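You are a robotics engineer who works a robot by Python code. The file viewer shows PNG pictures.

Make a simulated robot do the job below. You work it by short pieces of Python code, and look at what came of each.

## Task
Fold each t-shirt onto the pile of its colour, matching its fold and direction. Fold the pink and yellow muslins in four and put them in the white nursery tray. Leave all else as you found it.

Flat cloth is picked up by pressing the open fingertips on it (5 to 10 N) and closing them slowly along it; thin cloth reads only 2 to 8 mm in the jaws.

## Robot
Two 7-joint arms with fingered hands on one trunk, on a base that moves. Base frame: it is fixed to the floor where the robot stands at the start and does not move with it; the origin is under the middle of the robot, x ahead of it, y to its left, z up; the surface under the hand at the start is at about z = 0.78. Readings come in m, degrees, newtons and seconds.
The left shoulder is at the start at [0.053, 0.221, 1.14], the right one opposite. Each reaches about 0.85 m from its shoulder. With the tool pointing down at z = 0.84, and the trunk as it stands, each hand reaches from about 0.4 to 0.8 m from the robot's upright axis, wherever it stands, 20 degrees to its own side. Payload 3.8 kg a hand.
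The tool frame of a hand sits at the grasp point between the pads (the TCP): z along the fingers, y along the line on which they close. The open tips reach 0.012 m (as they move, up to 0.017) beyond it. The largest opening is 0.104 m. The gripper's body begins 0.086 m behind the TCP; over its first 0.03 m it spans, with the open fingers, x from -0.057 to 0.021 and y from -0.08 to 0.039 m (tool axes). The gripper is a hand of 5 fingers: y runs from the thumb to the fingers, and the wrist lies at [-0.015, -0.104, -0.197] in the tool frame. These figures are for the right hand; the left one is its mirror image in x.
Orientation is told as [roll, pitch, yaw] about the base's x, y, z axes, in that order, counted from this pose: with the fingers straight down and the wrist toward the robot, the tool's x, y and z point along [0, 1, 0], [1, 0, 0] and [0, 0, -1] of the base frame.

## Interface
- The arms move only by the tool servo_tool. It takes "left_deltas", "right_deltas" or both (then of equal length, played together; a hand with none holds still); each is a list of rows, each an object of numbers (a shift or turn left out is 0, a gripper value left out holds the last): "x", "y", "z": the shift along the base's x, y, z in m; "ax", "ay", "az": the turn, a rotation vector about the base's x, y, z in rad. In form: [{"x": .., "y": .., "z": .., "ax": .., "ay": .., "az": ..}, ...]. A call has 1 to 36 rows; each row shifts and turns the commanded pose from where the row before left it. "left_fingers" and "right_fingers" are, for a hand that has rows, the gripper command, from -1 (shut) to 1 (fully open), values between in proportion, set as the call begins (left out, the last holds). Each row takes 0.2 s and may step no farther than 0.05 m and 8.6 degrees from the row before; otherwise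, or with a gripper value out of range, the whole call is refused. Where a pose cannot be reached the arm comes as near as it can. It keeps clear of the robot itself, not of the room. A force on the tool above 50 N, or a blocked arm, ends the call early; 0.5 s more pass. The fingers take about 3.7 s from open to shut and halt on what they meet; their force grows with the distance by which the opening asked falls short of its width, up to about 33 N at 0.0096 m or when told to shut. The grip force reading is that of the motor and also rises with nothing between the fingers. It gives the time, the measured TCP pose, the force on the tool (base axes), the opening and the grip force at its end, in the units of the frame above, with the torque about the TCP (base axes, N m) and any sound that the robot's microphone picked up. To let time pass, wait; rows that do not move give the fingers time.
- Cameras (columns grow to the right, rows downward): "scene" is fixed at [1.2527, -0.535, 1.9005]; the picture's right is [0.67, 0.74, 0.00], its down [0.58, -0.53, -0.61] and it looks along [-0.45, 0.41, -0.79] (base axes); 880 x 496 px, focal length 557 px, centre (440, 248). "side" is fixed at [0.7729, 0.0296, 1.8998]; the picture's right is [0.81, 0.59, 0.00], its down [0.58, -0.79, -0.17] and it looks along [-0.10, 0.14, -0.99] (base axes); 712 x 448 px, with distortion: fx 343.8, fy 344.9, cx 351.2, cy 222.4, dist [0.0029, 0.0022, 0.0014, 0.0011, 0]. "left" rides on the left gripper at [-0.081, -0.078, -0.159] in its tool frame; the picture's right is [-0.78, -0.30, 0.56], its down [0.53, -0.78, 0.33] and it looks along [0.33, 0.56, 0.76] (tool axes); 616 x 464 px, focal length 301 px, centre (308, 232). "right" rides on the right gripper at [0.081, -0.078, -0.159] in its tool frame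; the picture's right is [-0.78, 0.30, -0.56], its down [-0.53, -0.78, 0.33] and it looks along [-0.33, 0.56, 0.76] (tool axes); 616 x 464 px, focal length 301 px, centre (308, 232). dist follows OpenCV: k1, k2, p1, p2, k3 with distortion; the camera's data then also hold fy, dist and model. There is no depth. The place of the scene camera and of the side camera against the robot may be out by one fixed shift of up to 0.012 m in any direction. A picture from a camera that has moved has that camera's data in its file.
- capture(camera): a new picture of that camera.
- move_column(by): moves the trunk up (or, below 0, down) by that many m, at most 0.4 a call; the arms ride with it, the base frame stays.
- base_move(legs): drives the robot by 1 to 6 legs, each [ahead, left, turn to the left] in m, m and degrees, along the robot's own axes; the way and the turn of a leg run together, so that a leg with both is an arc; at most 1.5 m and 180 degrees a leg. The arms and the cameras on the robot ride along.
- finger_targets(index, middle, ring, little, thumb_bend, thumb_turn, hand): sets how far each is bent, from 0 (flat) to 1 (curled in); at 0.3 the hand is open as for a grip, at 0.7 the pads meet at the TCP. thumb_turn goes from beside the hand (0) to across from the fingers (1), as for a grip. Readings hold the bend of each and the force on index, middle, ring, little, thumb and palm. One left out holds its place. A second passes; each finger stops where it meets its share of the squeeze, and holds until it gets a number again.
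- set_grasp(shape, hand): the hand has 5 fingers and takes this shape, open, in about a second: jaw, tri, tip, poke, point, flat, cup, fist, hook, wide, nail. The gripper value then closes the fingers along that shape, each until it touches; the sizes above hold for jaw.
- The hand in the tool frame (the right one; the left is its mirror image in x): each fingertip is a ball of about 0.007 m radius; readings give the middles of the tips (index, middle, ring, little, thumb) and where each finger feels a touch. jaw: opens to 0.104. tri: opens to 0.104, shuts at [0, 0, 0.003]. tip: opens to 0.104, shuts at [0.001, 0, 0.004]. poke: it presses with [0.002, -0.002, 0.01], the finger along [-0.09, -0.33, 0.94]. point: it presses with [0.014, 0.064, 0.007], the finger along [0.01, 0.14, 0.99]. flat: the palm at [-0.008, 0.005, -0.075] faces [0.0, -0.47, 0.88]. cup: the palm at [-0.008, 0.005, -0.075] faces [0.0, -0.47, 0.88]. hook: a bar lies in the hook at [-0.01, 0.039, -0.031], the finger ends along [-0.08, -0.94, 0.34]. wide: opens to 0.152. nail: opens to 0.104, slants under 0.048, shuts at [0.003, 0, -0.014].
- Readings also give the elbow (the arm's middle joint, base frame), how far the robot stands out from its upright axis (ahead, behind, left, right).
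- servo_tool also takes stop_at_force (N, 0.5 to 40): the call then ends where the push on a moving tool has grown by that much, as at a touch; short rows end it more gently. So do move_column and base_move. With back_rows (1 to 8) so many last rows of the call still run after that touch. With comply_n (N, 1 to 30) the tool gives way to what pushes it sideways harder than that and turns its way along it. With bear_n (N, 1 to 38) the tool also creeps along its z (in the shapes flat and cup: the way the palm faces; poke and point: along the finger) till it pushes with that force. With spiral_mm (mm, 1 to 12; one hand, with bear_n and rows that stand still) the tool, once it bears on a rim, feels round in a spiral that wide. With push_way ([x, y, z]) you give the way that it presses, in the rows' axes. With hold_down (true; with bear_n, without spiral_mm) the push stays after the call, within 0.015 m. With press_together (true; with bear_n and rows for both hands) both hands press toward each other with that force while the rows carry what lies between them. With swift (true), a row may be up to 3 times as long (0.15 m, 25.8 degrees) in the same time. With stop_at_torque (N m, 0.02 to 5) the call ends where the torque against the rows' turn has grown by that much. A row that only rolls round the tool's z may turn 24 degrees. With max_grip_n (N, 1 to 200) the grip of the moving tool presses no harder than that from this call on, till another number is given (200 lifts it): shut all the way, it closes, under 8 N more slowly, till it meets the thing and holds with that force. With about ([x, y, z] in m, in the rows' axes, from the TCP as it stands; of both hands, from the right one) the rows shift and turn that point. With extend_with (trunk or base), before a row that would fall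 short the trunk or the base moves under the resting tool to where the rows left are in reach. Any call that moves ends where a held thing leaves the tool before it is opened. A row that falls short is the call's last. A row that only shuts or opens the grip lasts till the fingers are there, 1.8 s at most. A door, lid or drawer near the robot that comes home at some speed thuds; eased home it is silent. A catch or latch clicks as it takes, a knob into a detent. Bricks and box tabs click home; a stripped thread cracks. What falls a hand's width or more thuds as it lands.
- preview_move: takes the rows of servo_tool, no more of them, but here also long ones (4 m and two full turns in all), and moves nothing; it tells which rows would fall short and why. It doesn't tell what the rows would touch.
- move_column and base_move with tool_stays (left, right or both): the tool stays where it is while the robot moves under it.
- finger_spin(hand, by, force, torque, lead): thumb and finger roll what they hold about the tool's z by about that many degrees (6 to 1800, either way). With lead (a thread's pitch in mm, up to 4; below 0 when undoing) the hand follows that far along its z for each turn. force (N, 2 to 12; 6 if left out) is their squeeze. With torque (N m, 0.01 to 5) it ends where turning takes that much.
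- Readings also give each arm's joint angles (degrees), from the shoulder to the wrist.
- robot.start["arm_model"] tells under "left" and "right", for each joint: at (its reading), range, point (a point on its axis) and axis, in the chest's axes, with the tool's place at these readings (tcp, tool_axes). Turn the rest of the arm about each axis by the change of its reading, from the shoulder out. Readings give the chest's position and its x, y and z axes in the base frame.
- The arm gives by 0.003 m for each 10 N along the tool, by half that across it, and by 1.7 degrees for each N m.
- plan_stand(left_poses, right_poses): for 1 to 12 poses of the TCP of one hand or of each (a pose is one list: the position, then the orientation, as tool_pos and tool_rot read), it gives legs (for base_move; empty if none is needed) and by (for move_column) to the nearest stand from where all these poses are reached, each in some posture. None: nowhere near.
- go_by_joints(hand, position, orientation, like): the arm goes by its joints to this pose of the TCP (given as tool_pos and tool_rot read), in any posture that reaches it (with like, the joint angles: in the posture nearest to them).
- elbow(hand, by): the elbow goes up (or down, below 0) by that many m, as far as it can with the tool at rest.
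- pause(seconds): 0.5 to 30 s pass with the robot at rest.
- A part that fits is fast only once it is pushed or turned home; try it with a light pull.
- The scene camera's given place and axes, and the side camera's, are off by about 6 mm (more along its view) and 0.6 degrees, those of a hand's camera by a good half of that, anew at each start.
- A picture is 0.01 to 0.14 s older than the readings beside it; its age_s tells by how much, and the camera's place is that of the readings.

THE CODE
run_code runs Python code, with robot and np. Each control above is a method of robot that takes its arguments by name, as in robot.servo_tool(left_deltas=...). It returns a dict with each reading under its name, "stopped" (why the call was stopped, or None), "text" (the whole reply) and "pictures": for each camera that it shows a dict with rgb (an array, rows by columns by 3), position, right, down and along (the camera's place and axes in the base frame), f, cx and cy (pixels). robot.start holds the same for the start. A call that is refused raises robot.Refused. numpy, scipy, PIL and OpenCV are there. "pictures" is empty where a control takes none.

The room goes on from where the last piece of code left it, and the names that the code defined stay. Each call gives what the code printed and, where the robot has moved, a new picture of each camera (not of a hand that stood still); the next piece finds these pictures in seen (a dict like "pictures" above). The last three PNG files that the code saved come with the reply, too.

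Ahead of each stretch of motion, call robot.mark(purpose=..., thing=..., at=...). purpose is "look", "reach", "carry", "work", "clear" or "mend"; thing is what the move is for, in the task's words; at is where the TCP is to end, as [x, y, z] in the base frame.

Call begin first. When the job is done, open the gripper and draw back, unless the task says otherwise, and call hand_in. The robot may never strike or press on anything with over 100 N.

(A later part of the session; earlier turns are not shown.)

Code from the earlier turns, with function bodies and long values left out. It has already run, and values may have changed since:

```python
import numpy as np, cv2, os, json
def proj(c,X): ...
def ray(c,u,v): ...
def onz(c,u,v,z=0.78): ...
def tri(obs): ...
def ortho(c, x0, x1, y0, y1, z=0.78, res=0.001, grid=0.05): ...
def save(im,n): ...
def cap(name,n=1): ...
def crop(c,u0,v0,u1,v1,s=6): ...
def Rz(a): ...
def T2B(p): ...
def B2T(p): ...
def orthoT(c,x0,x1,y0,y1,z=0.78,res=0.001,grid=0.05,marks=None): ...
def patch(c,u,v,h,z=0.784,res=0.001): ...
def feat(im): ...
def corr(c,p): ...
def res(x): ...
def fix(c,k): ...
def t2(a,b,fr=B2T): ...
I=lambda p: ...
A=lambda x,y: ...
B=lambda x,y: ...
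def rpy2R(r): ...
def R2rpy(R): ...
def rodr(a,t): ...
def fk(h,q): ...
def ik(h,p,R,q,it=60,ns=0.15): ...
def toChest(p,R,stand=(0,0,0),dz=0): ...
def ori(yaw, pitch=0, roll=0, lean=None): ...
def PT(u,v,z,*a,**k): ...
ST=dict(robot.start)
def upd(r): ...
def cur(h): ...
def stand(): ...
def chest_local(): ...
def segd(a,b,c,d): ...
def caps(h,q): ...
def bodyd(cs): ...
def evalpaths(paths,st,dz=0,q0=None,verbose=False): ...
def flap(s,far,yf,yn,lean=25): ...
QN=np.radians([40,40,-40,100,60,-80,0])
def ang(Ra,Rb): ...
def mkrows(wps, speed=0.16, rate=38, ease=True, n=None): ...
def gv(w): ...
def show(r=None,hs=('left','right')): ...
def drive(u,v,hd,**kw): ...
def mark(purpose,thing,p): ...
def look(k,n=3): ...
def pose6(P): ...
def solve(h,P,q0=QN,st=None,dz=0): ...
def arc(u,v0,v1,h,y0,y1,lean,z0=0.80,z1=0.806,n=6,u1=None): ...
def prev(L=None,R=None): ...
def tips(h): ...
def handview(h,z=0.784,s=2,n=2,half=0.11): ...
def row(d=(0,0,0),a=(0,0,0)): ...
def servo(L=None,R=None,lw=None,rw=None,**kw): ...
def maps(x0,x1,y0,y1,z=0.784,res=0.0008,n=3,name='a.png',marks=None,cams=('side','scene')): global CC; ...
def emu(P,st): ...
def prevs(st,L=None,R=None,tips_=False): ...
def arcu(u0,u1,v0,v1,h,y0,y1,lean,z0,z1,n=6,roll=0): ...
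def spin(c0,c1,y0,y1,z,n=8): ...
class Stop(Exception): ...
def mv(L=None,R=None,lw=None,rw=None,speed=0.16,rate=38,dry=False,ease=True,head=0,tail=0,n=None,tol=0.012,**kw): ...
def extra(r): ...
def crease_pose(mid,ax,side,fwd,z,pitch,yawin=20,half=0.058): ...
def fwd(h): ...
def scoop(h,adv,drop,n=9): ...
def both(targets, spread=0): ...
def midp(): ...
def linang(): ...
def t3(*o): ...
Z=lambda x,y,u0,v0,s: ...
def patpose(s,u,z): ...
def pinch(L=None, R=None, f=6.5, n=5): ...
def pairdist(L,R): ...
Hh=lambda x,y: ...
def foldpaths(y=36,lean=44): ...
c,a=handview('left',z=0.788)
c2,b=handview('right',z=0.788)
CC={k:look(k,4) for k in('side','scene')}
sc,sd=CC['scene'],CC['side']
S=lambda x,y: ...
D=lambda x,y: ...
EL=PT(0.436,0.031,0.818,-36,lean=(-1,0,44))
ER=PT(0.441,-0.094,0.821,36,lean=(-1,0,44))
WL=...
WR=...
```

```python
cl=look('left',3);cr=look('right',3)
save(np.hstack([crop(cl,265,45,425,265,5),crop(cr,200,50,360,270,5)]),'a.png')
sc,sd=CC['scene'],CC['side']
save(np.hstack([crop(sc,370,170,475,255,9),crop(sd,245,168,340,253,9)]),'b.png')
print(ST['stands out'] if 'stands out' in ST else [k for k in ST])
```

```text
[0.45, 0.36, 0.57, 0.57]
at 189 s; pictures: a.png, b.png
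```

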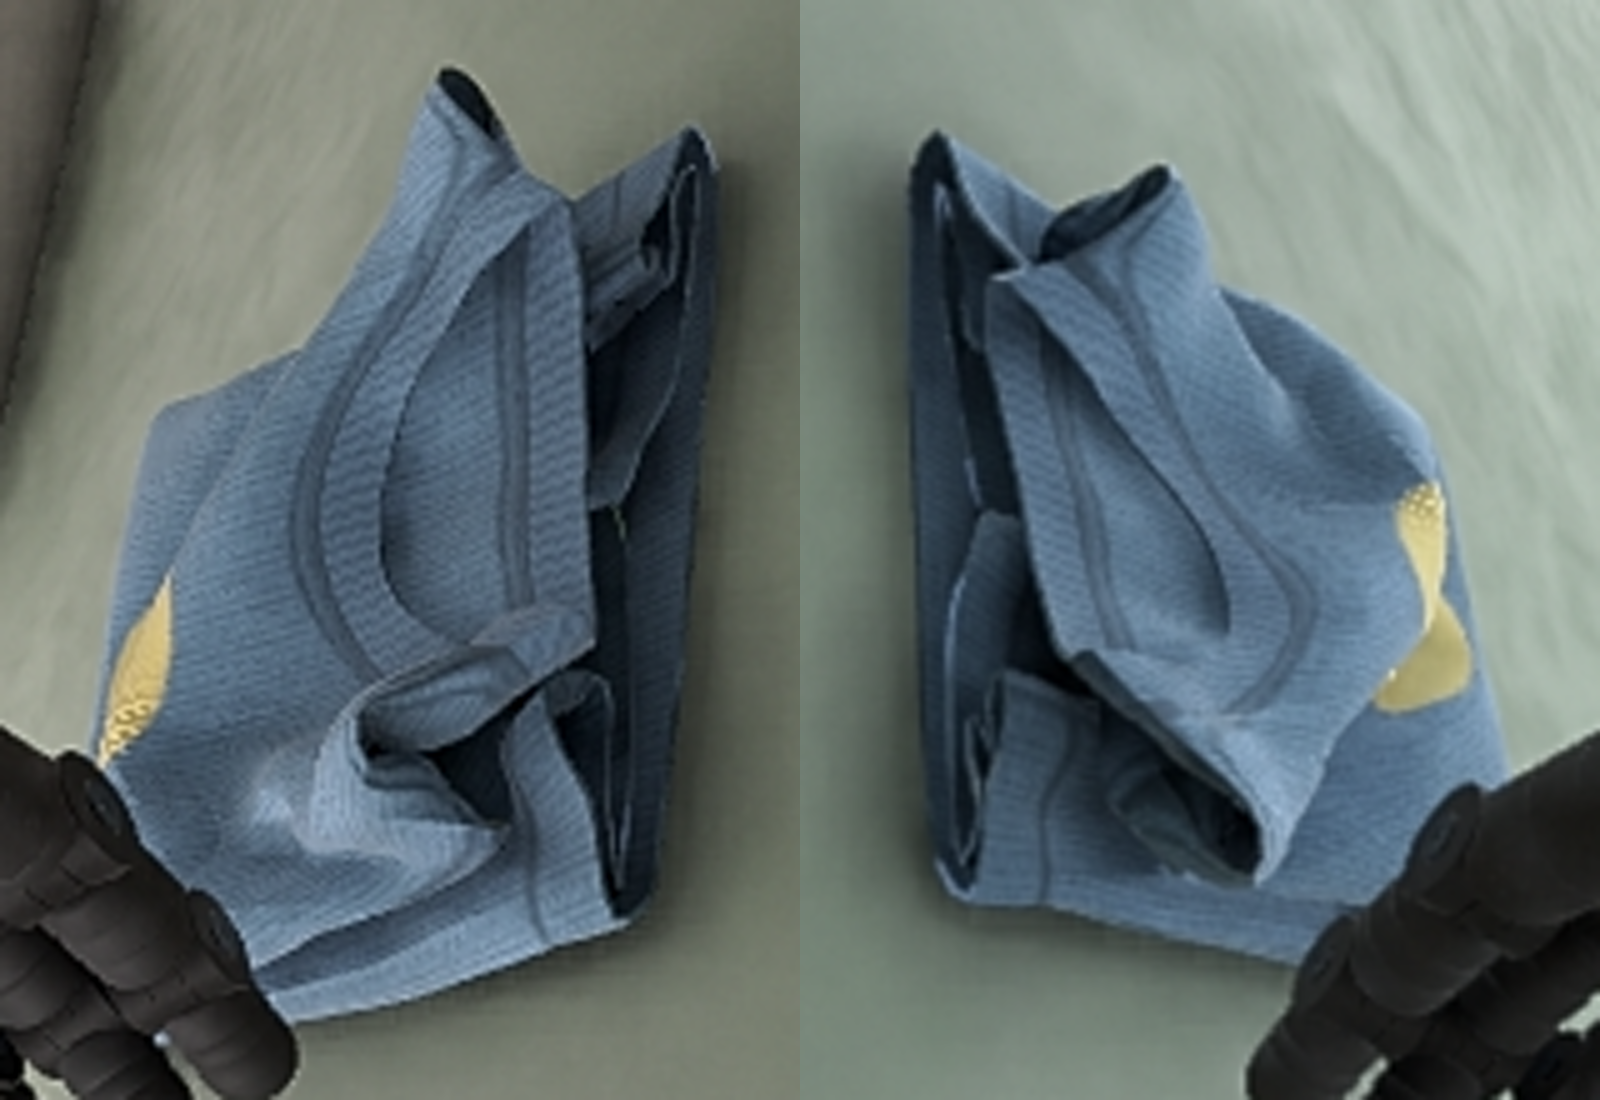

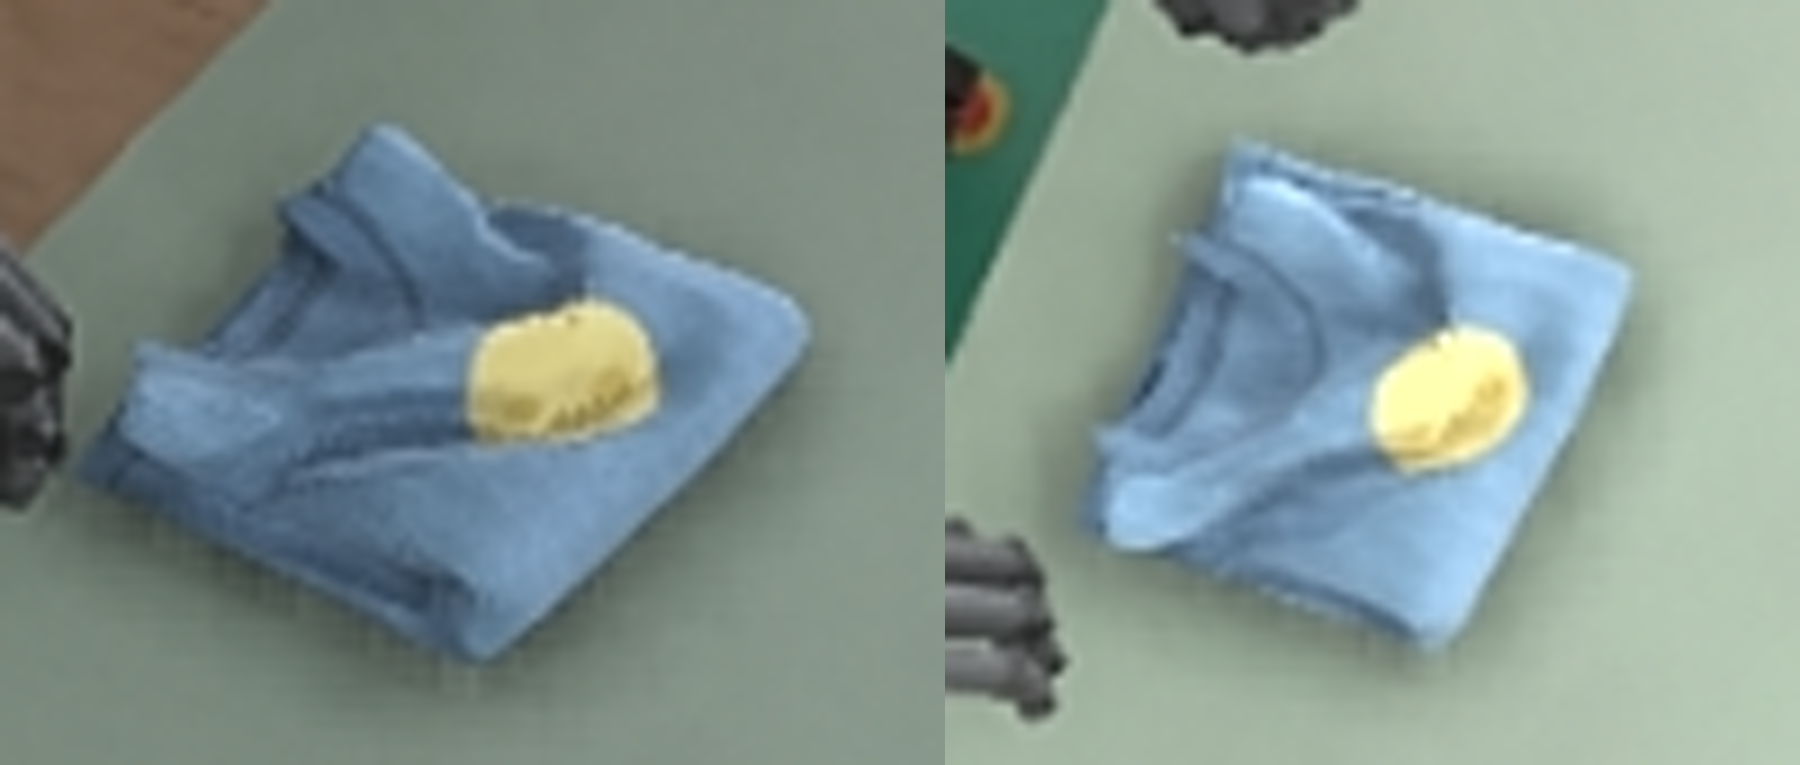

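```python
AM=robot.start['arm_model']['right'];print([ (j['range']) for j in (AM['joints'] if 'joints' in AM else AM)] if isinstance(AM,(list,)) or 'joints' in AM else AM)
st=stand()
for y0,y1,c1 in((100,-35,(0.56,-0.02)),(110,-25,(0.56,-0.02)),(110,-35,(0.56,-0.08))):
    P=[PT(0.45,-0.10,0.87,80),PT(0.487,-0.028,0.86,y0),PT(0.487,-0.028,0.805,y0)]+spin((0.487,-0.028),c1,y0,y1,0.805)
    print('R',y0,y1,evalpaths({'right':P},st,verbose=(y0==100)))
for y0,y1,c1 in((35,-100,(0.56,0.05)),(25,-110,(0.56,0.05))):
    P=[PT(0.45,0.04,0.87,-10),PT(0.487,-0.028,0.86,y0),PT(0.487,-0.028,0.805,y0)]+spin((0.487,-0.028),c1,y0,y1,0.805)
    print('L',y0,y1,evalpaths({'left':P},st,verbose=(y0==35)))
```

```text
{'at': [82.6, 10.2, -72.57, 100.77, -141.27, 101.26, -103.04], 'range': [[-66.0, 170.0], [-23.0, 147.0], [-147.0, 147.0], [2.0, 144.0], [-164.0, 164.0], [-115.0, 115.0], [-172.0, 172.0]], 'point': [[0.0397, -0.1522, 0.0002], [0.0397, -0.2213, 0.0002], [0.1252, -0.2368, -0.0109], [0.3308, -0.2452, -0.0286], [0.3624, -0.1448, 0.0001], [0.3669, 0.0683, 0.0657], [0.4063, 0.068, 0.0274]], 'axis': [[0.0, -1.0, -0.0001], [-0.1286, 0.0001, -0.9917], [0.976, -0.177, -0.1265], [0.0701, -0.2949, 0.9529], [0.02, 0.9555, 0.2942], [-0.6786, 0.2291, -0.6978], [0.7162, -0.0044, -0.6979]], 'slides': [False, False, False, False, False, False, False], 'tcp': [0.5002, 0.0824, -0.1133], 'tool_axes': [[0.0056, 1.0, -0.0005], [0.9884, -0.0055, 0.152], [0.152, -0.0013, -0.9884]]}
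right [ 0.45 -0.1   0.87] [ 62.  52. -60. 114.  86. -65. -27.] 0.0
right [ 0.487 -0.028  0.86 ] [ 69.  31. -65.  92.  92. -74. -49.] 0.0
right [ 0.487 -0.028  0.805] [ 64.  30. -67.  88.  90. -69. -54.] 0.0
right [ 0.505 -0.027  0.805] [ 63.  32. -67.  92.  81. -62. -35.] 0.0
right [ 0.524 -0.026  0.805] [ 63.  33. -68.  94.  69. -57. -14.] 0.0
right [ 0.542 -0.025  0.805] [ 63.  32. -68.  96.  55. -57.   9.] 0.0
right [ 0.56  -0.024  0.805] [ 62.  29. -68.  96.  41. -62.  30.] 0.0
right [ 0.56  -0.023  0.805] [ 61.  26. -68.  97.  29. -72.  50.] 0.0
right [ 0.56  -0.022  0.805] [ 61.  21. -69.  95.  21. -83.  66.] 0.0
right [ 0.56  -0.021  0.805] [ 61.  15. -69.  91.  17. -93.  81.] 0.0
right [ 0.56  -0.02   0.805] [  62.    9.  -69.   84.   15. -103.   94.] 0.0
R 100 -35 {'mg': 12, 'er': np.float64(0.0), 'body': np.float64(0.19), 'arms': 9, 'elb': np.float64(0.97)}
R 110 -25 {'mg': 18, 'er': np.float64(0.0), 'body': np.float64(0.196), 'arms': 9, 'elb': np.float64(0.98)}
R 110 -35 {'mg': 14, 'er': np.float64(0.0), 'body': np.float64(0.196), 'arms': 9, 'elb': np.float64(0.97)}
left [0.45 0.04 0.87] [ 58.  43. -64. 130.  31. -88.  63.] 0.0
left [ 0.487 -0.028  0.86 ] [  66.   13.  -73.  103.   23. -114.  103.] 0.015
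left [ 0.487 -0.028  0.805] [  65.   14.  -80.   99.   23. -109.  107.] 0.0
left [ 0.505 -0.018  0.805] [ 69.  22. -83. 103.  26. -96.  95.] 0.0
left [ 0.524 -0.008  0.805] [ 71.  29. -84. 105.  29. -81.  79.] 0.0
left [0.542 0.001 0.805] [ 73.  34. -83. 103.  36. -66.  60.] 0.0
left [0.56  0.011 0.805] [ 74.  37. -83.  98.  49. -53.  36.] 0.0
left [0.56  0.021 0.805] [ 75.  39. -83.  94.  67. -47.   7.] 0.0
left [0.56  0.03  0.805] [ 75.  38. -80.  87.  86. -49. -24.] 0.0
left [0.56  0.04  0.805] [ 73.  35. -75.  78.  97. -59. -50.] 0.0
left [0.56  0.05  0.805] [ 73.  30. -72.  68. 103. -72. -71.] 0.0
L 35 -100 {'mg': 1, 'er': np.float64(0.015), 'body': np.float64(0.155), 'arms': 9, 'elb': np.float64(0.99)}
L 25 -110 {'mg': 3, 'er': np.float64(0.0), 'body': np.float64(0.155), 'arms': 9, 'elb': np.float64(0.97)}
at 189 s; pictures: none, as the robot has not moved
```

```python
def cp2(mid,ax,f,z,pitch,yawin=25,half=0.048): return crease_pose(mid,ax,1,f,z,pitch,yawin,half),crease_pose(mid,ax,-1,f,z,pitch,yawin,half)
def pickpath(mid,ax,**k):
    Ps=[cp2(mid,ax,0.012,0.85,25,**k),cp2(mid,ax,0.012,0.81,25,**k),cp2(mid,ax,0.03,0.80,25,**k),cp2(mid,ax,0.08,0.92,15,**k),cp2(mid,ax,0.10,1.0,10,**k)]
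    return {'left':[p[0] for p in Ps],'right':[p[1] for p in Ps]}
def placepath(**k):
    m=(0.46,0.665)
    Ps=[cp2(m,90,0.15,1.0,10,**k),cp2(m,90,0.13,0.95,10,**k),cp2(m,90,0.08,0.90,18,**k),cp2(m,90,0.025,0.845,25,**k),cp2(m,90,-0.02,0.87,25,**k)]
    return {'left':[p[0] for p in Ps],'right':[p[1] for p in Ps]}
Q0={'left':QN,'right':QN}
for c1,ax,y0 in(((0.58,0.0),40,112),((0.60,0.05),40,112),((0.60,0.0),33,118),((0.62,0.05),33,118)):
    mid=np.array(c1)-0.075*np.array([np.cos(np.radians(ax)),np.sin(np.radians(ax))])
    P=[PT(0.45,-0.10,0.87,80),PT(0.487,-0.028,0.86,y0),PT(0.487,-0.028,0.805,y0)]+spin((0.487,-0.028),c1,y0,y0-(178-ax),0.805)
    print(c1,ax,'spin',evalpaths({'right':P},st));print('   pick',evalpaths(pickpath(mid,ax),st,q0=Q0))
for s in((0.075,0.29,50),(0.08,0.3,60),(0.08,0.25,57),(0.08,0.22,65)):
    print(s,evalpaths(placepath(),s,q0=Q0))
```

```text
(0.58, 0.0) 40 spin {'mg': 20, 'er': np.float64(0.0), 'body': np.float64(0.194), 'arms': 9, 'elb': np.float64(0.98)}
   pick {'mg': 6, 'er': np.float64(0.0), 'body': np.float64(0.074), 'arms': np.float64(-0.013), 'elb': np.float64(0.86)}
(0.6, 0.05) 40 spin {'mg': 19, 'er': np.float64(0.0), 'body': np.float64(0.171), 'arms': 9, 'elb': np.float64(1.0)}
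   pick {'mg': 8, 'er': np.float64(0.0), 'body': np.float64(0.108), 'arms': np.float64(-0.013), 'elb': np.float64(0.86)}
(0.6, 0.0) 33 spin {'mg': 23, 'er': np.float64(0.0), 'body': np.float64(0.195), 'arms': 9, 'elb': np.float64(0.99)}
   pick {'mg': 11, 'er': np.float64(0.0), 'body': np.float64(0.106), 'arms': np.float64(-0.013), 'elb': np.float64(0.87)}
(0.62, 0.05) 33 spin {'mg': 16, 'er': np.float64(0.0), 'body': np.float64(0.165), 'arms': 9, 'elb': np.float64(1.01)}
   pick {'mg': 16, 'er': np.float64(0.0), 'body': np.float64(0.137), 'arms': np.float64(-0.013), 'elb': np.float64(0.88)}
(0.075, 0.29, 50) {'mg': 9, 'er': np.float64(0.0), 'body': np.float64(0.122), 'arms': np.float64(-0.013), 'elb': np.float64(0.95)}
(0.08, 0.3, 60) {'mg': 12, 'er': np.float64(0.0), 'body': np.float64(0.105), 'arms': np.float64(-0.013), 'elb': np.float64(0.96)}
(0.08, 0.25, 57) {'mg': 18, 'er': np.float64(0.0), 'body': np.float64(0.136), 'arms': np.float64(-0.013), 'elb': np.float64(0.95)}
(0.08, 0.22, 65) {'mg': 25, 'er': np.float64(0.0), 'body': np.float64(0.144), 'arms': np.float64(-0.013), 'elb': np.float64(0.95)}
at 189 s; pictures: none, as the robot has not moved
```

```python
c0=(0.487,-0.030);y0=117
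mark('reach','blue t-shirt',(np.array([*c0,0.80]),))
mv(R=[PT(0.45,-0.10,0.872,85),PT(0.482,-0.04,0.868,110),PT(*c0,0.845,y0)],rw=0.09,speed=0.15)
servo(R=[row((0,0,-0.005))]*11,stop_at_force=2.5)
print(tips('right').round(3))
maps(0.34,0.66,-0.17,0.13,0.80,0.0005)
```

```text
t 191.6 stopped: None
  right [ 0.4868 -0.0284  0.8443] [  0.5   0.2 117. ] w 0.0913 F [0.1, 0.4, 0.2] ff [0.1, 0.1, 0.0, 0.1, 0.0, 0.0] q [70, 25, -65, 82, 97, -83, -68]
  > stopped in row 10 (right hand): the force on the tool changed by as much as was asked; the commanded pose now lies on the row's line, as far along as the tool got
t 194.1 stopped: stopped in row 10 (right hand): the force on the tool changed by as much as was asked; the commanded pose now lies on the row's line, as far along as the tool got
  right [ 0.4869 -0.0284  0.8068] [  0.4   0.1 116.8] w 0.0888 F [0.3, 0.0, 1.8] ff [0.0, 0.0, 0.1, 0.1, 0.0, 0.0] q [66, 24, -66, 79, 95, -80, -71]
[[ 0.459  0.014  0.803]
 [ 0.474  0.024  0.803]
 [ 0.488  0.031  0.806]
 [ 0.502  0.037  0.822]
 [ 0.51  -0.076  0.804]]
at 194 s; pictures: scene, right, side, a.png
```

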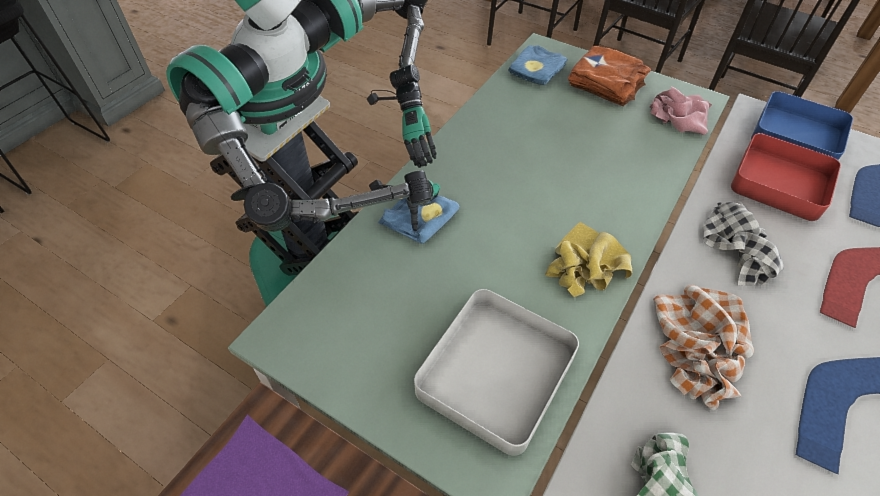

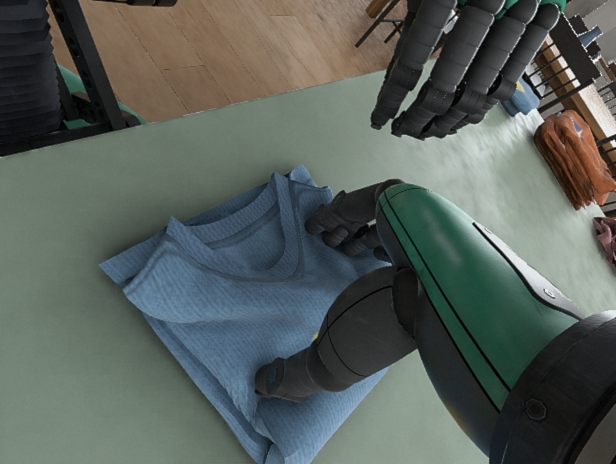

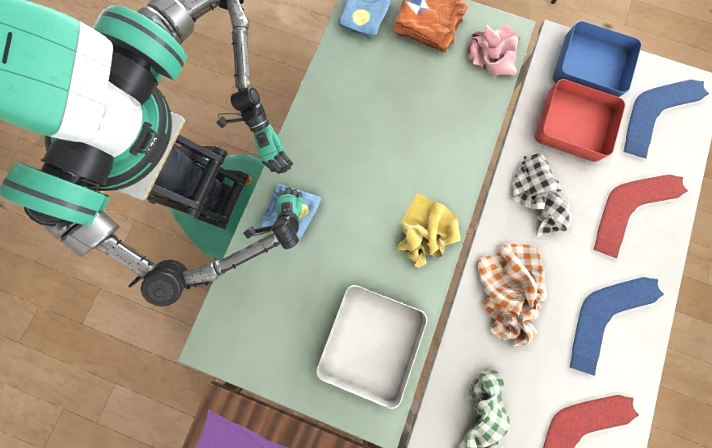

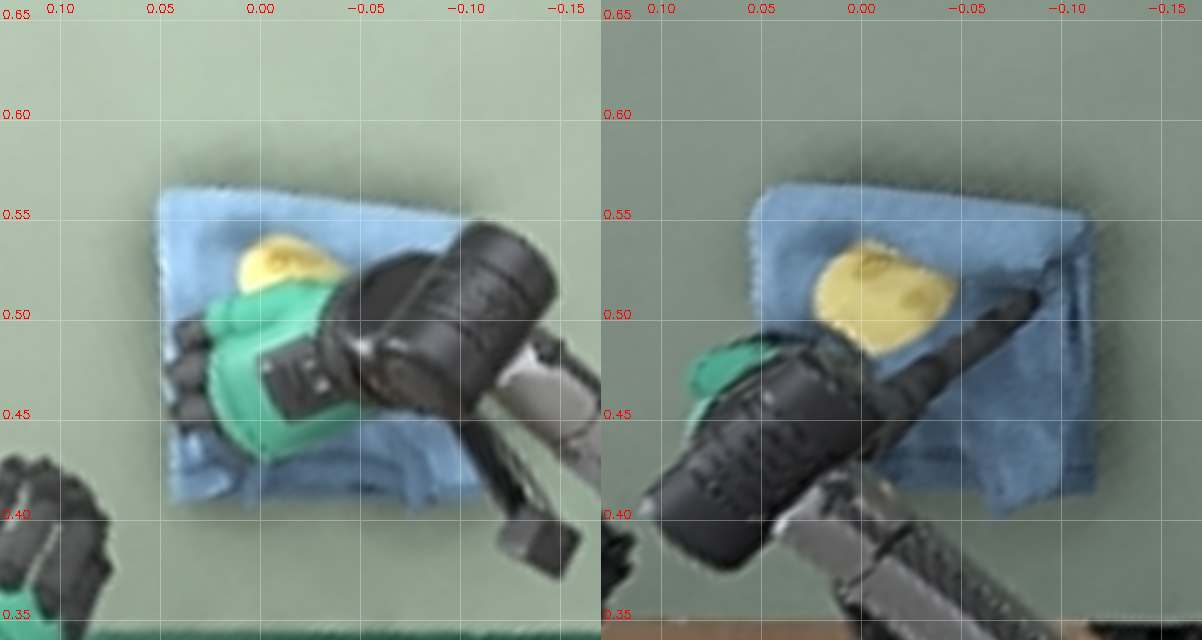

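```python
p=cur('right')[0]
mark('work','blue t-shirt',(np.array([0.61,0.04,p[2]]),))
try:
    mv(R=spin(p[:2],(0.61,0.04),117,-28,p[2]),rate=36,bear_n=3,head=1)
except Stop as e: print(e)
maps(0.45,0.77,-0.12,0.20,0.80,0.0005)
```

```text
t 199.3 stopped: None
  right [0.6097 0.0396 0.8051] [ -0.1  -0.4 -27.7] w 0.0837 F [0.4, 0.0, 2.3] ff [0.0, 0.1, 0.1, 0.0, 0.0, 0.0] q [65, -6, -65, 62, 10, -91, 83]
at 199 s; pictures: scene, right, side, a.png
```

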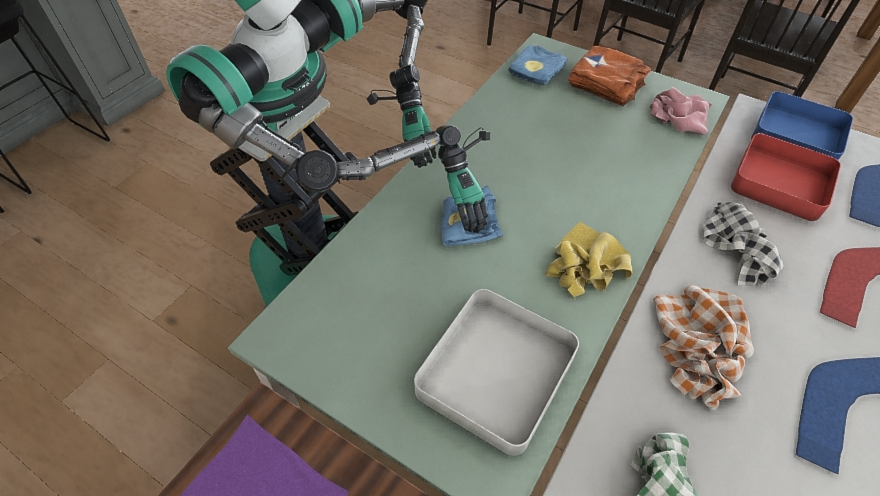

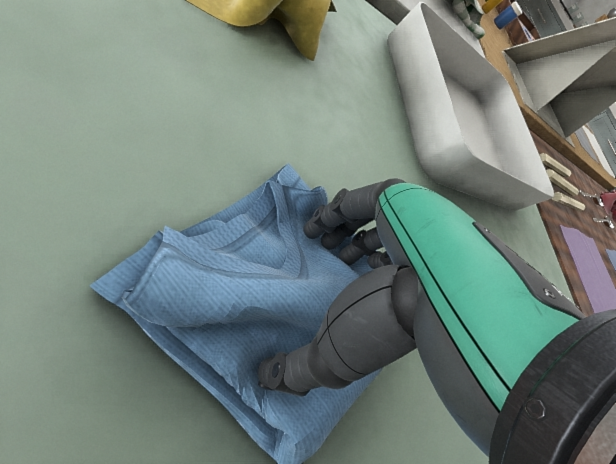

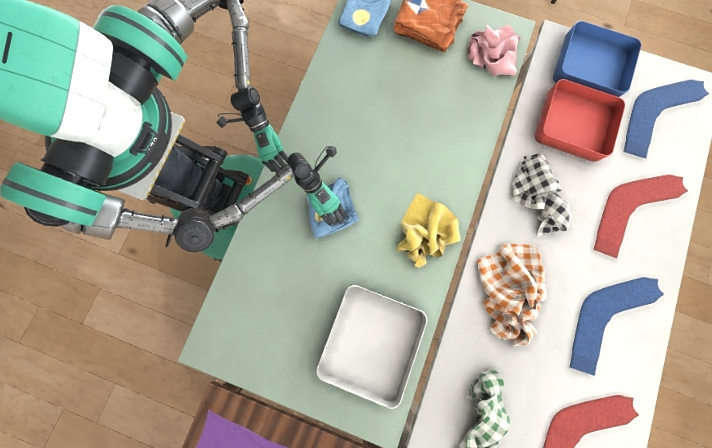

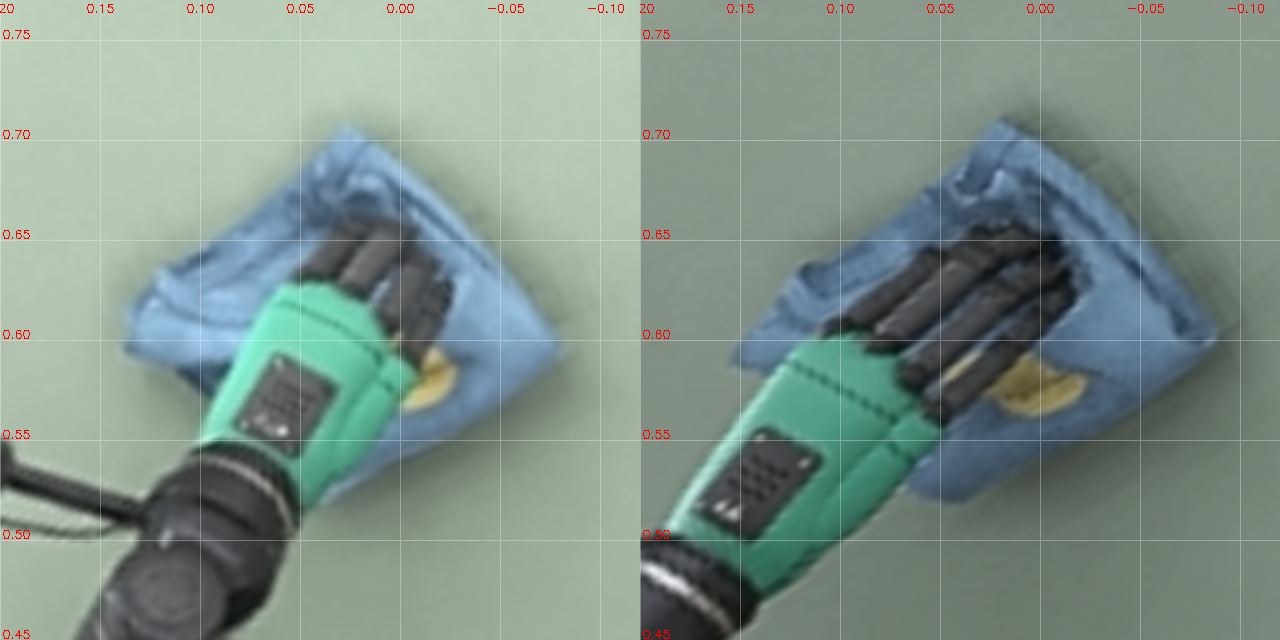

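```python
mid=(0.558,-0.020);ax=34
PL,PR=cp2(mid,ax,0.012,0.838,25,yawin=27,half=0.049)
p=cur('right')[0]
Rw=[PT(p[0],p[1],0.845,-26),PT(0.60,-0.03,0.875,15,pitch=10),(PR[0]+[0.003,-0.012,0.02],ori(52,22)),PR]
l0=cur('left')
Lw=[(l0[0]+[0.003,0.005,0.005],l0[1]),PT(0.43,0.11,0.865,-40,pitch=18),PT(0.51,0.06,0.86,-8,pitch=24),PL]
pth={'left':[],'right':[]}
rows,poses=mkrows({'left':[cur('left')]+Lw,'right':[cur('right')]+Rw},0.16,38)
print(evalpaths(poses,stand()))
mark('reach','blue t-shirt',PR)
mv(L=Lw,R=Rw,lw=0.05,rw=0.05)
print(tips('left').round(3),tips('right').round(3))
c,a=handview('left',z=0.788);c2,b=handview('right',z=0.788);save(a,'b.png');save(b,'c.png')
maps(0.45,0.77,-0.12,0.20,0.795,0.0005)
```

```text
{'mg': 2, 'er': np.float64(0.0), 'body': np.float64(0.11), 'arms': np.float64(0.029), 'elb': np.float64(0.9)}
  > stopped in row 4 (right hand): the held thing left the tool; the commanded pose is now the measured one
t 200.4 stopped: stopped in row 4 (right hand): the held thing left the tool; the commanded pose is now the measured one
  left [0.412  0.1072 0.8585] [ 13.4 -12.7 -54.6] w 0.0496 F [0.0, -0.1, 0.0] ff [0.1, 0.0, 0.0, 0.1, 0.0, 0.0] q [44, 79, -60, 141, 38, -36, 19]
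  right [0.6089 0.0308 0.8575] [  0.6  -2.1 -16. ] w 0.0482 F [0.1, 0.0, -0.2] ff [0.1, 0.1, 0.0, 0.0, 0.0, 0.1] q [72, 4, -70, 76, 21, -90, 78]
Traceback (most recent call last):
  File "code88", line 11, in <module>
    mv(L=Lw,R=Rw,lw=0.05,rw=0.05)
    ~~^^^^^^^^^^^^^^^^^^^^^^^^^^^
  File "code47", line 29, in mv
    if np.linalg.norm(cur(h)[0]-w[-1][0])>tol or ang(cur(h)[1],w[-1][1])>4: raise Stop(h+' ended off its aim')
                                                                            ^^^^^^^^^^^^^^^^^^^^^^^^^^^^^^^^^^
Stop: left ended off its aim
at 200 s; pictures: scene, right, left, side
```

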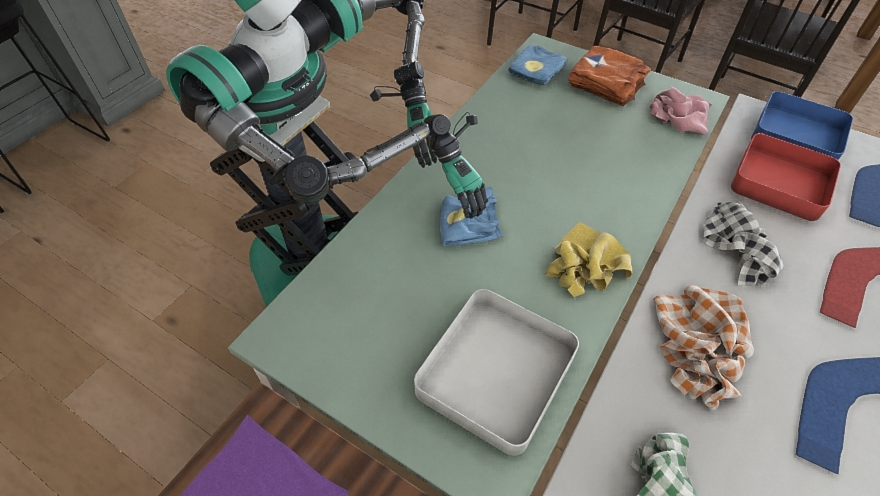

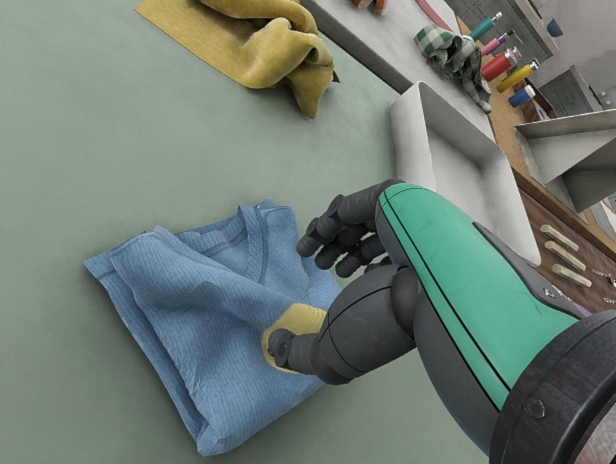

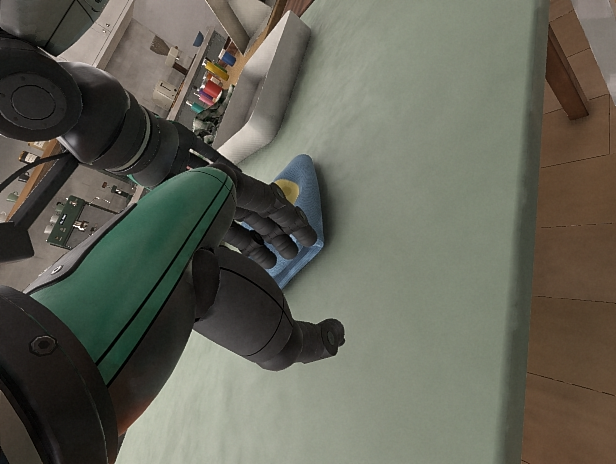

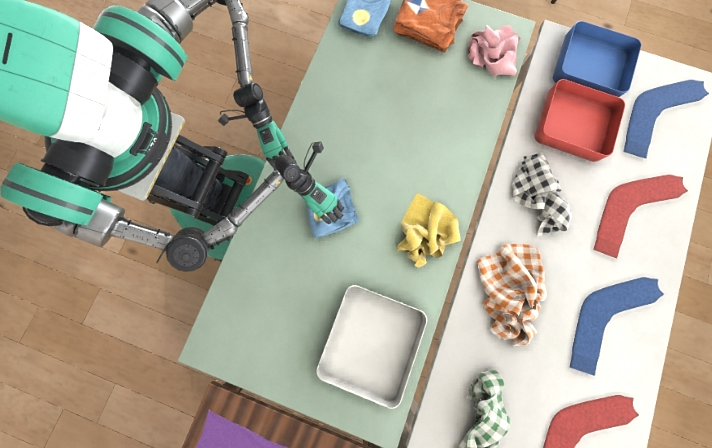

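```python
mv(L=Lw[1:],R=Rw[1:])
print(tips('left').round(3),tips('right').round(3))
c,a=handview('left',z=0.788);c2,b=handview('right',z=0.788);save(a,'b.png');save(b,'c.png')
maps(0.45,0.77,-0.12,0.20,0.795,0.0005)
```

```text
t 203.6 stopped: None
  left [0.5408 0.0272 0.8386] [  0.1 -25.2   7. ] w 0.0496 F [-0.3, -0.1, -0.8] ff [0.0, 0.0, 0.1, 0.0, 0.0, 0.0] q [40, 28, -61, 115, -17, -83, 70]
  right [ 0.5958 -0.0541  0.8383] [  0.1 -25.1  60.8] w 0.0484 F [0.0, 0.0, 0.1] ff [0.0, 0.0, 0.0, 0.0, 0.0, 0.0] q [65, 43, -72, 89, 101, -28, -40]
[[0.571 0.025 0.849]
 [0.569 0.042 0.849]
 [0.566 0.059 0.852]
 [0.561 0.073 0.864]
 [0.513 0.023 0.822]] [[ 0.606 -0.024  0.849]
 [ 0.621 -0.033  0.849]
 [ 0.634 -0.041  0.851]
 [ 0.645 -0.051  0.864]
 [ 0.581 -0.08   0.821]]
at 204 s; pictures: scene, right, left, side, b.png, c.png, a.png
```

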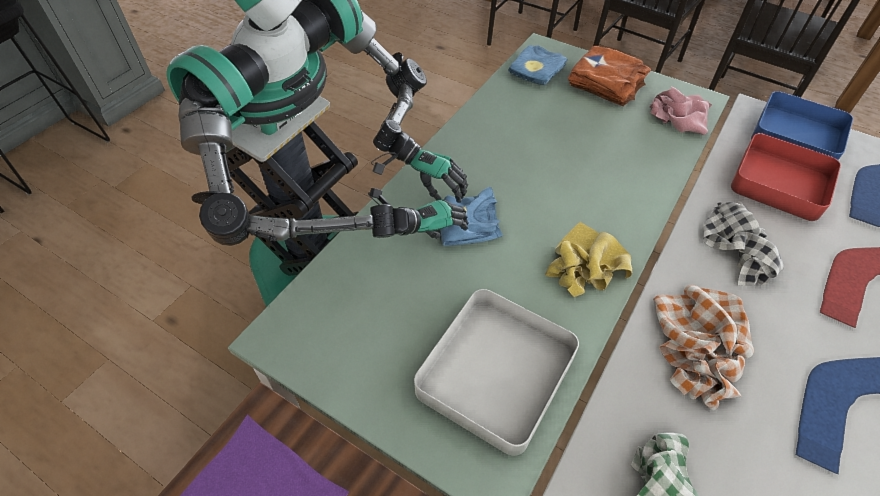

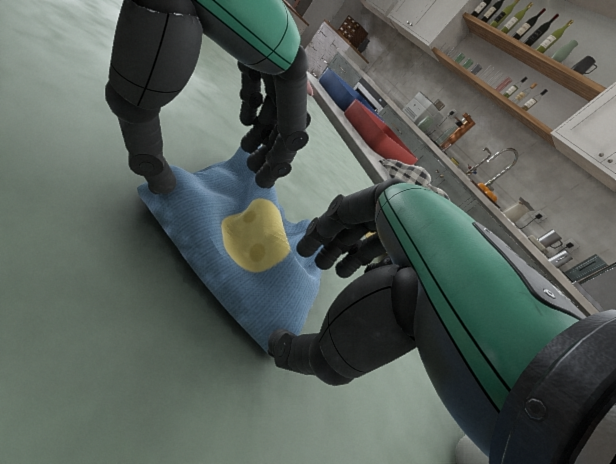

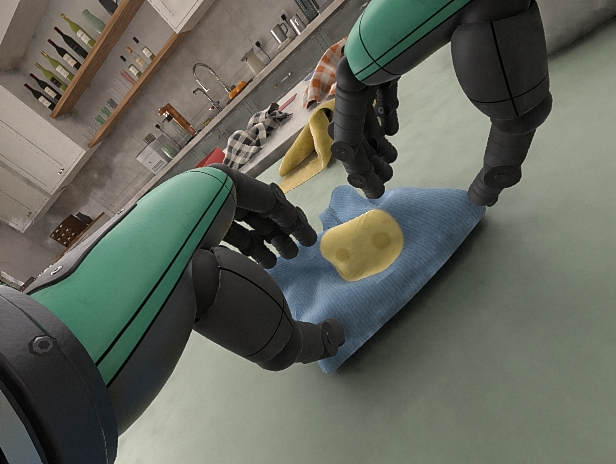

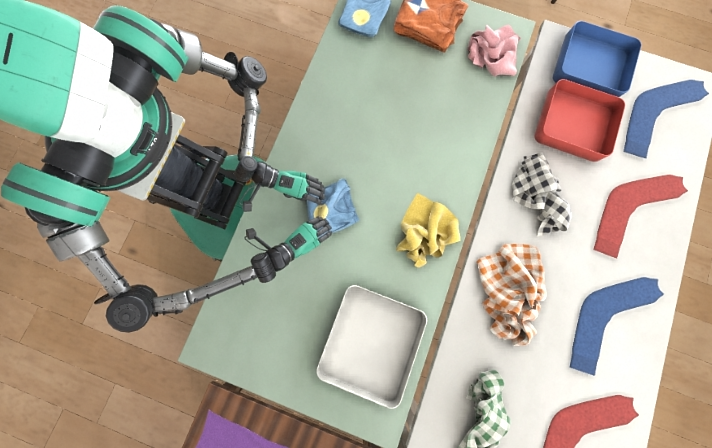

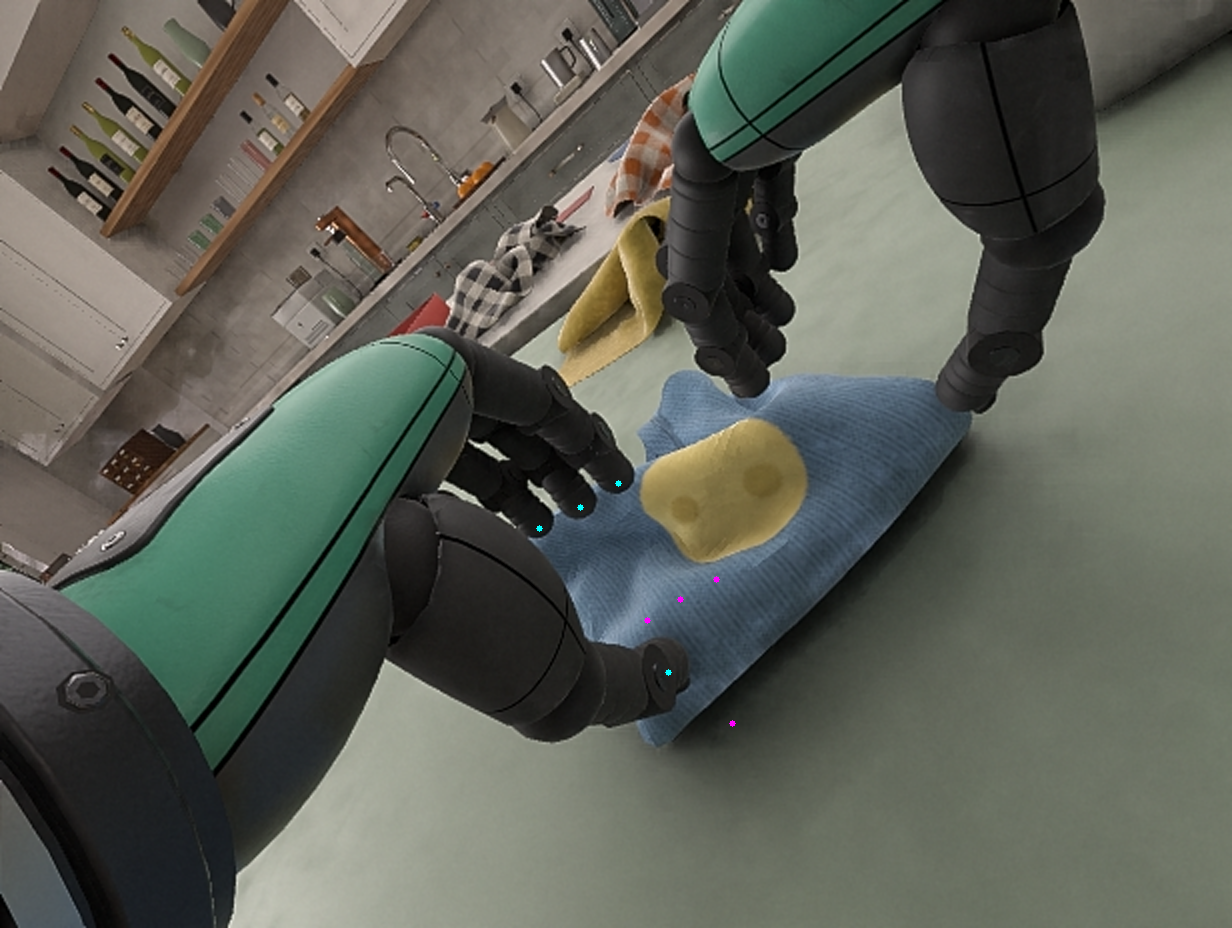

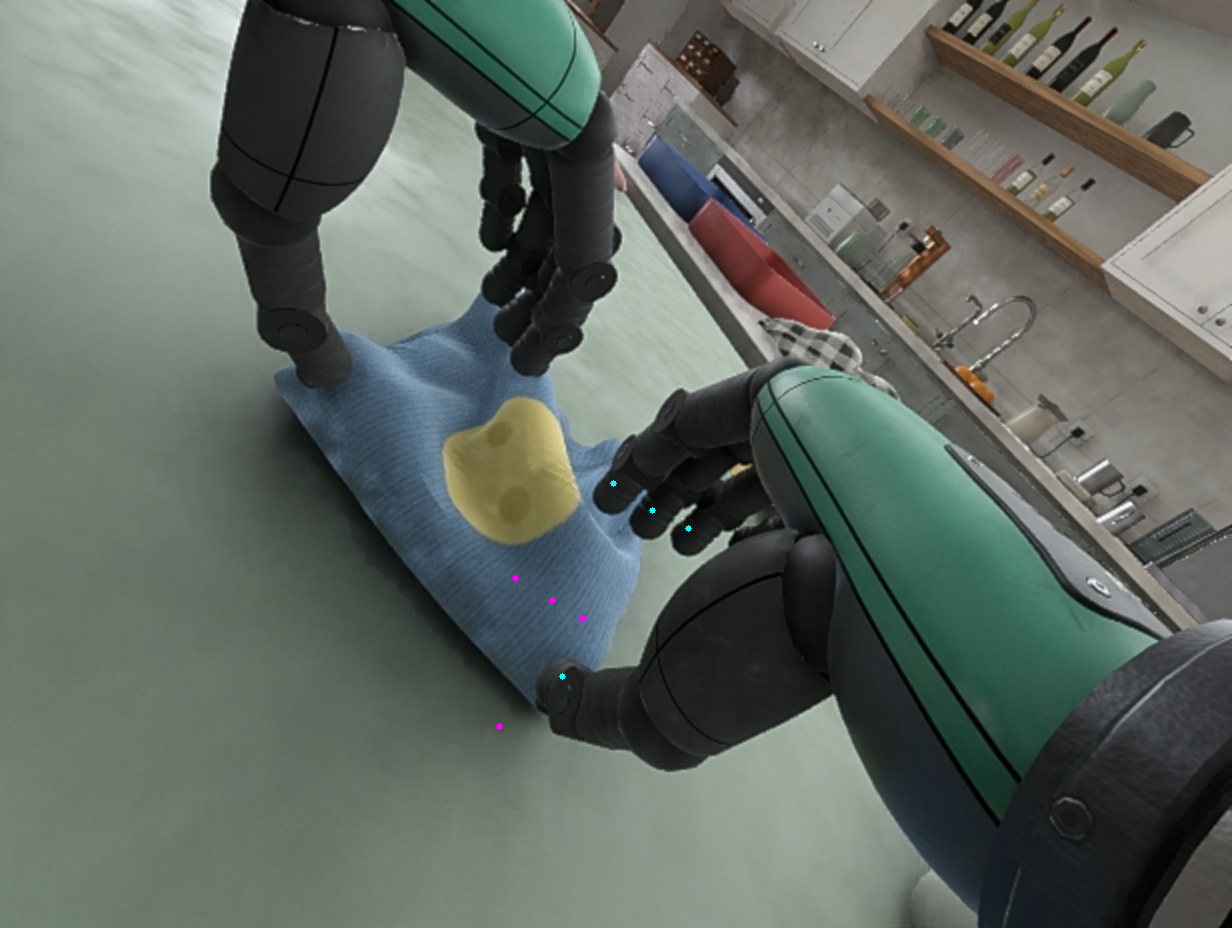

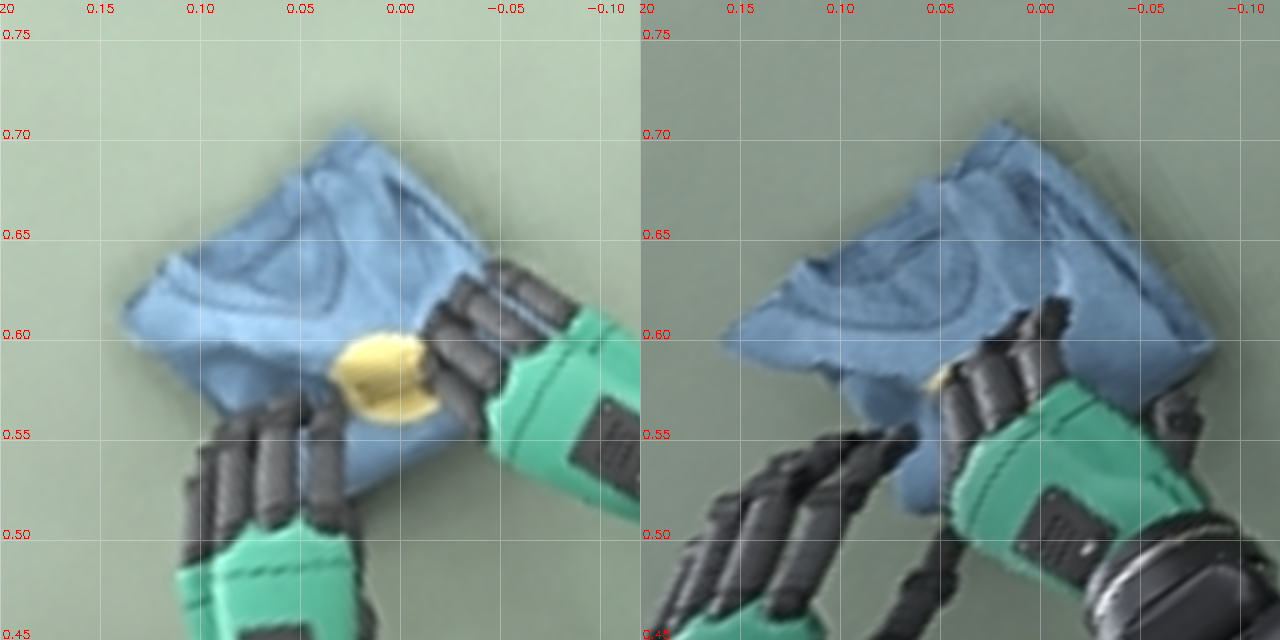

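```python
A=t3((c,657/2,745/2),(c2,275/2,378/2));B=t3((c,971/2,420/2),(c2,545/2,712/2))
t3((c,760/2,480/2),(c2,513/2,503/2))
d=(A-B)[:2];d/=np.linalg.norm(d);n=np.array([d[1],-d[0]]);m=(A+B)[:2]/2;print('mid',m,'ax',np.degrees(np.arctan2(n[1],n[0])),np.linalg.norm(A-B))
for h in('left','right'):
    T=tips(h)[:,:2]-m;print(h,np.c_[T@n,T@d].round(3))
```

```text
[0.521 0.061 0.78 ] [[-3.2, -4.3], [-4.5, 2.3]]
[ 0.601 -0.077  0.783] [[-3.8, -3.1], [-3.8, 3.2]]
[ 0.594 -0.006  0.807] [[-2.8, -2.9], [-3.2, 2.4]]
mid [ 0.56131839 -0.00806623] ax 29.93317493331642 0.15980977450220787
left [[ 0.025  0.024]
 [ 0.032  0.04 ]
 [ 0.037  0.056]
 [ 0.04   0.071]
 [-0.026  0.052]]
right [[ 0.031 -0.036]
 [ 0.039 -0.051]
 [ 0.047 -0.065]
 [ 0.051 -0.079]
 [-0.018 -0.072]]
at 204 s; pictures: none, as the robot has not moved
```

```python
dl=np.array([-0.002,0.009,-0.024]);dr=np.array([-0.005,0.006,-0.021])
servo([row(dl*0.45),row(dl*0.4),row(dl*0.15),row(),row()],[row(dr*0.45),row(dr*0.4),row(dr*0.15),row(),row()],bear_n=3)
print(tips('left').round(3),tips('right').round(3))
c,a=handview('left',z=0.788);c2,b=handview('right',z=0.788);save(a,'b.png');save(b,'c.png')
```

```text
t 205.0 stopped: None
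  left [0.5412 0.0374 0.8076] [  0.1 -25.2   6.9] w 0.0496 F [-0.2, -0.2, -0.7] ff [0.0, 0.0, 0.0, 0.0, 0.0, 0.0] q [37, 29, -61, 113, -20, -79, 73]
  right [ 0.5915 -0.0456  0.8124] [  0.1 -25.   60.6] w 0.0484 F [-0.3, -1.0, 2.8] ff [0.1, 0.0, 0.1, 0.1, 2.6, 0.0] q [62, 41, -72, 87, 100, -26, -42]
[[0.572 0.035 0.818]
 [0.57  0.052 0.818]
 [0.566 0.069 0.821]
 [0.561 0.083 0.833]
 [0.513 0.034 0.791]] [[ 0.601 -0.015  0.823]
 [ 0.617 -0.024  0.823]
 [ 0.63  -0.032  0.825]
 [ 0.641 -0.043  0.838]
 [ 0.577 -0.071  0.795]]
at 206 s; pictures: scene, right, left, side, b.png, c.png
```

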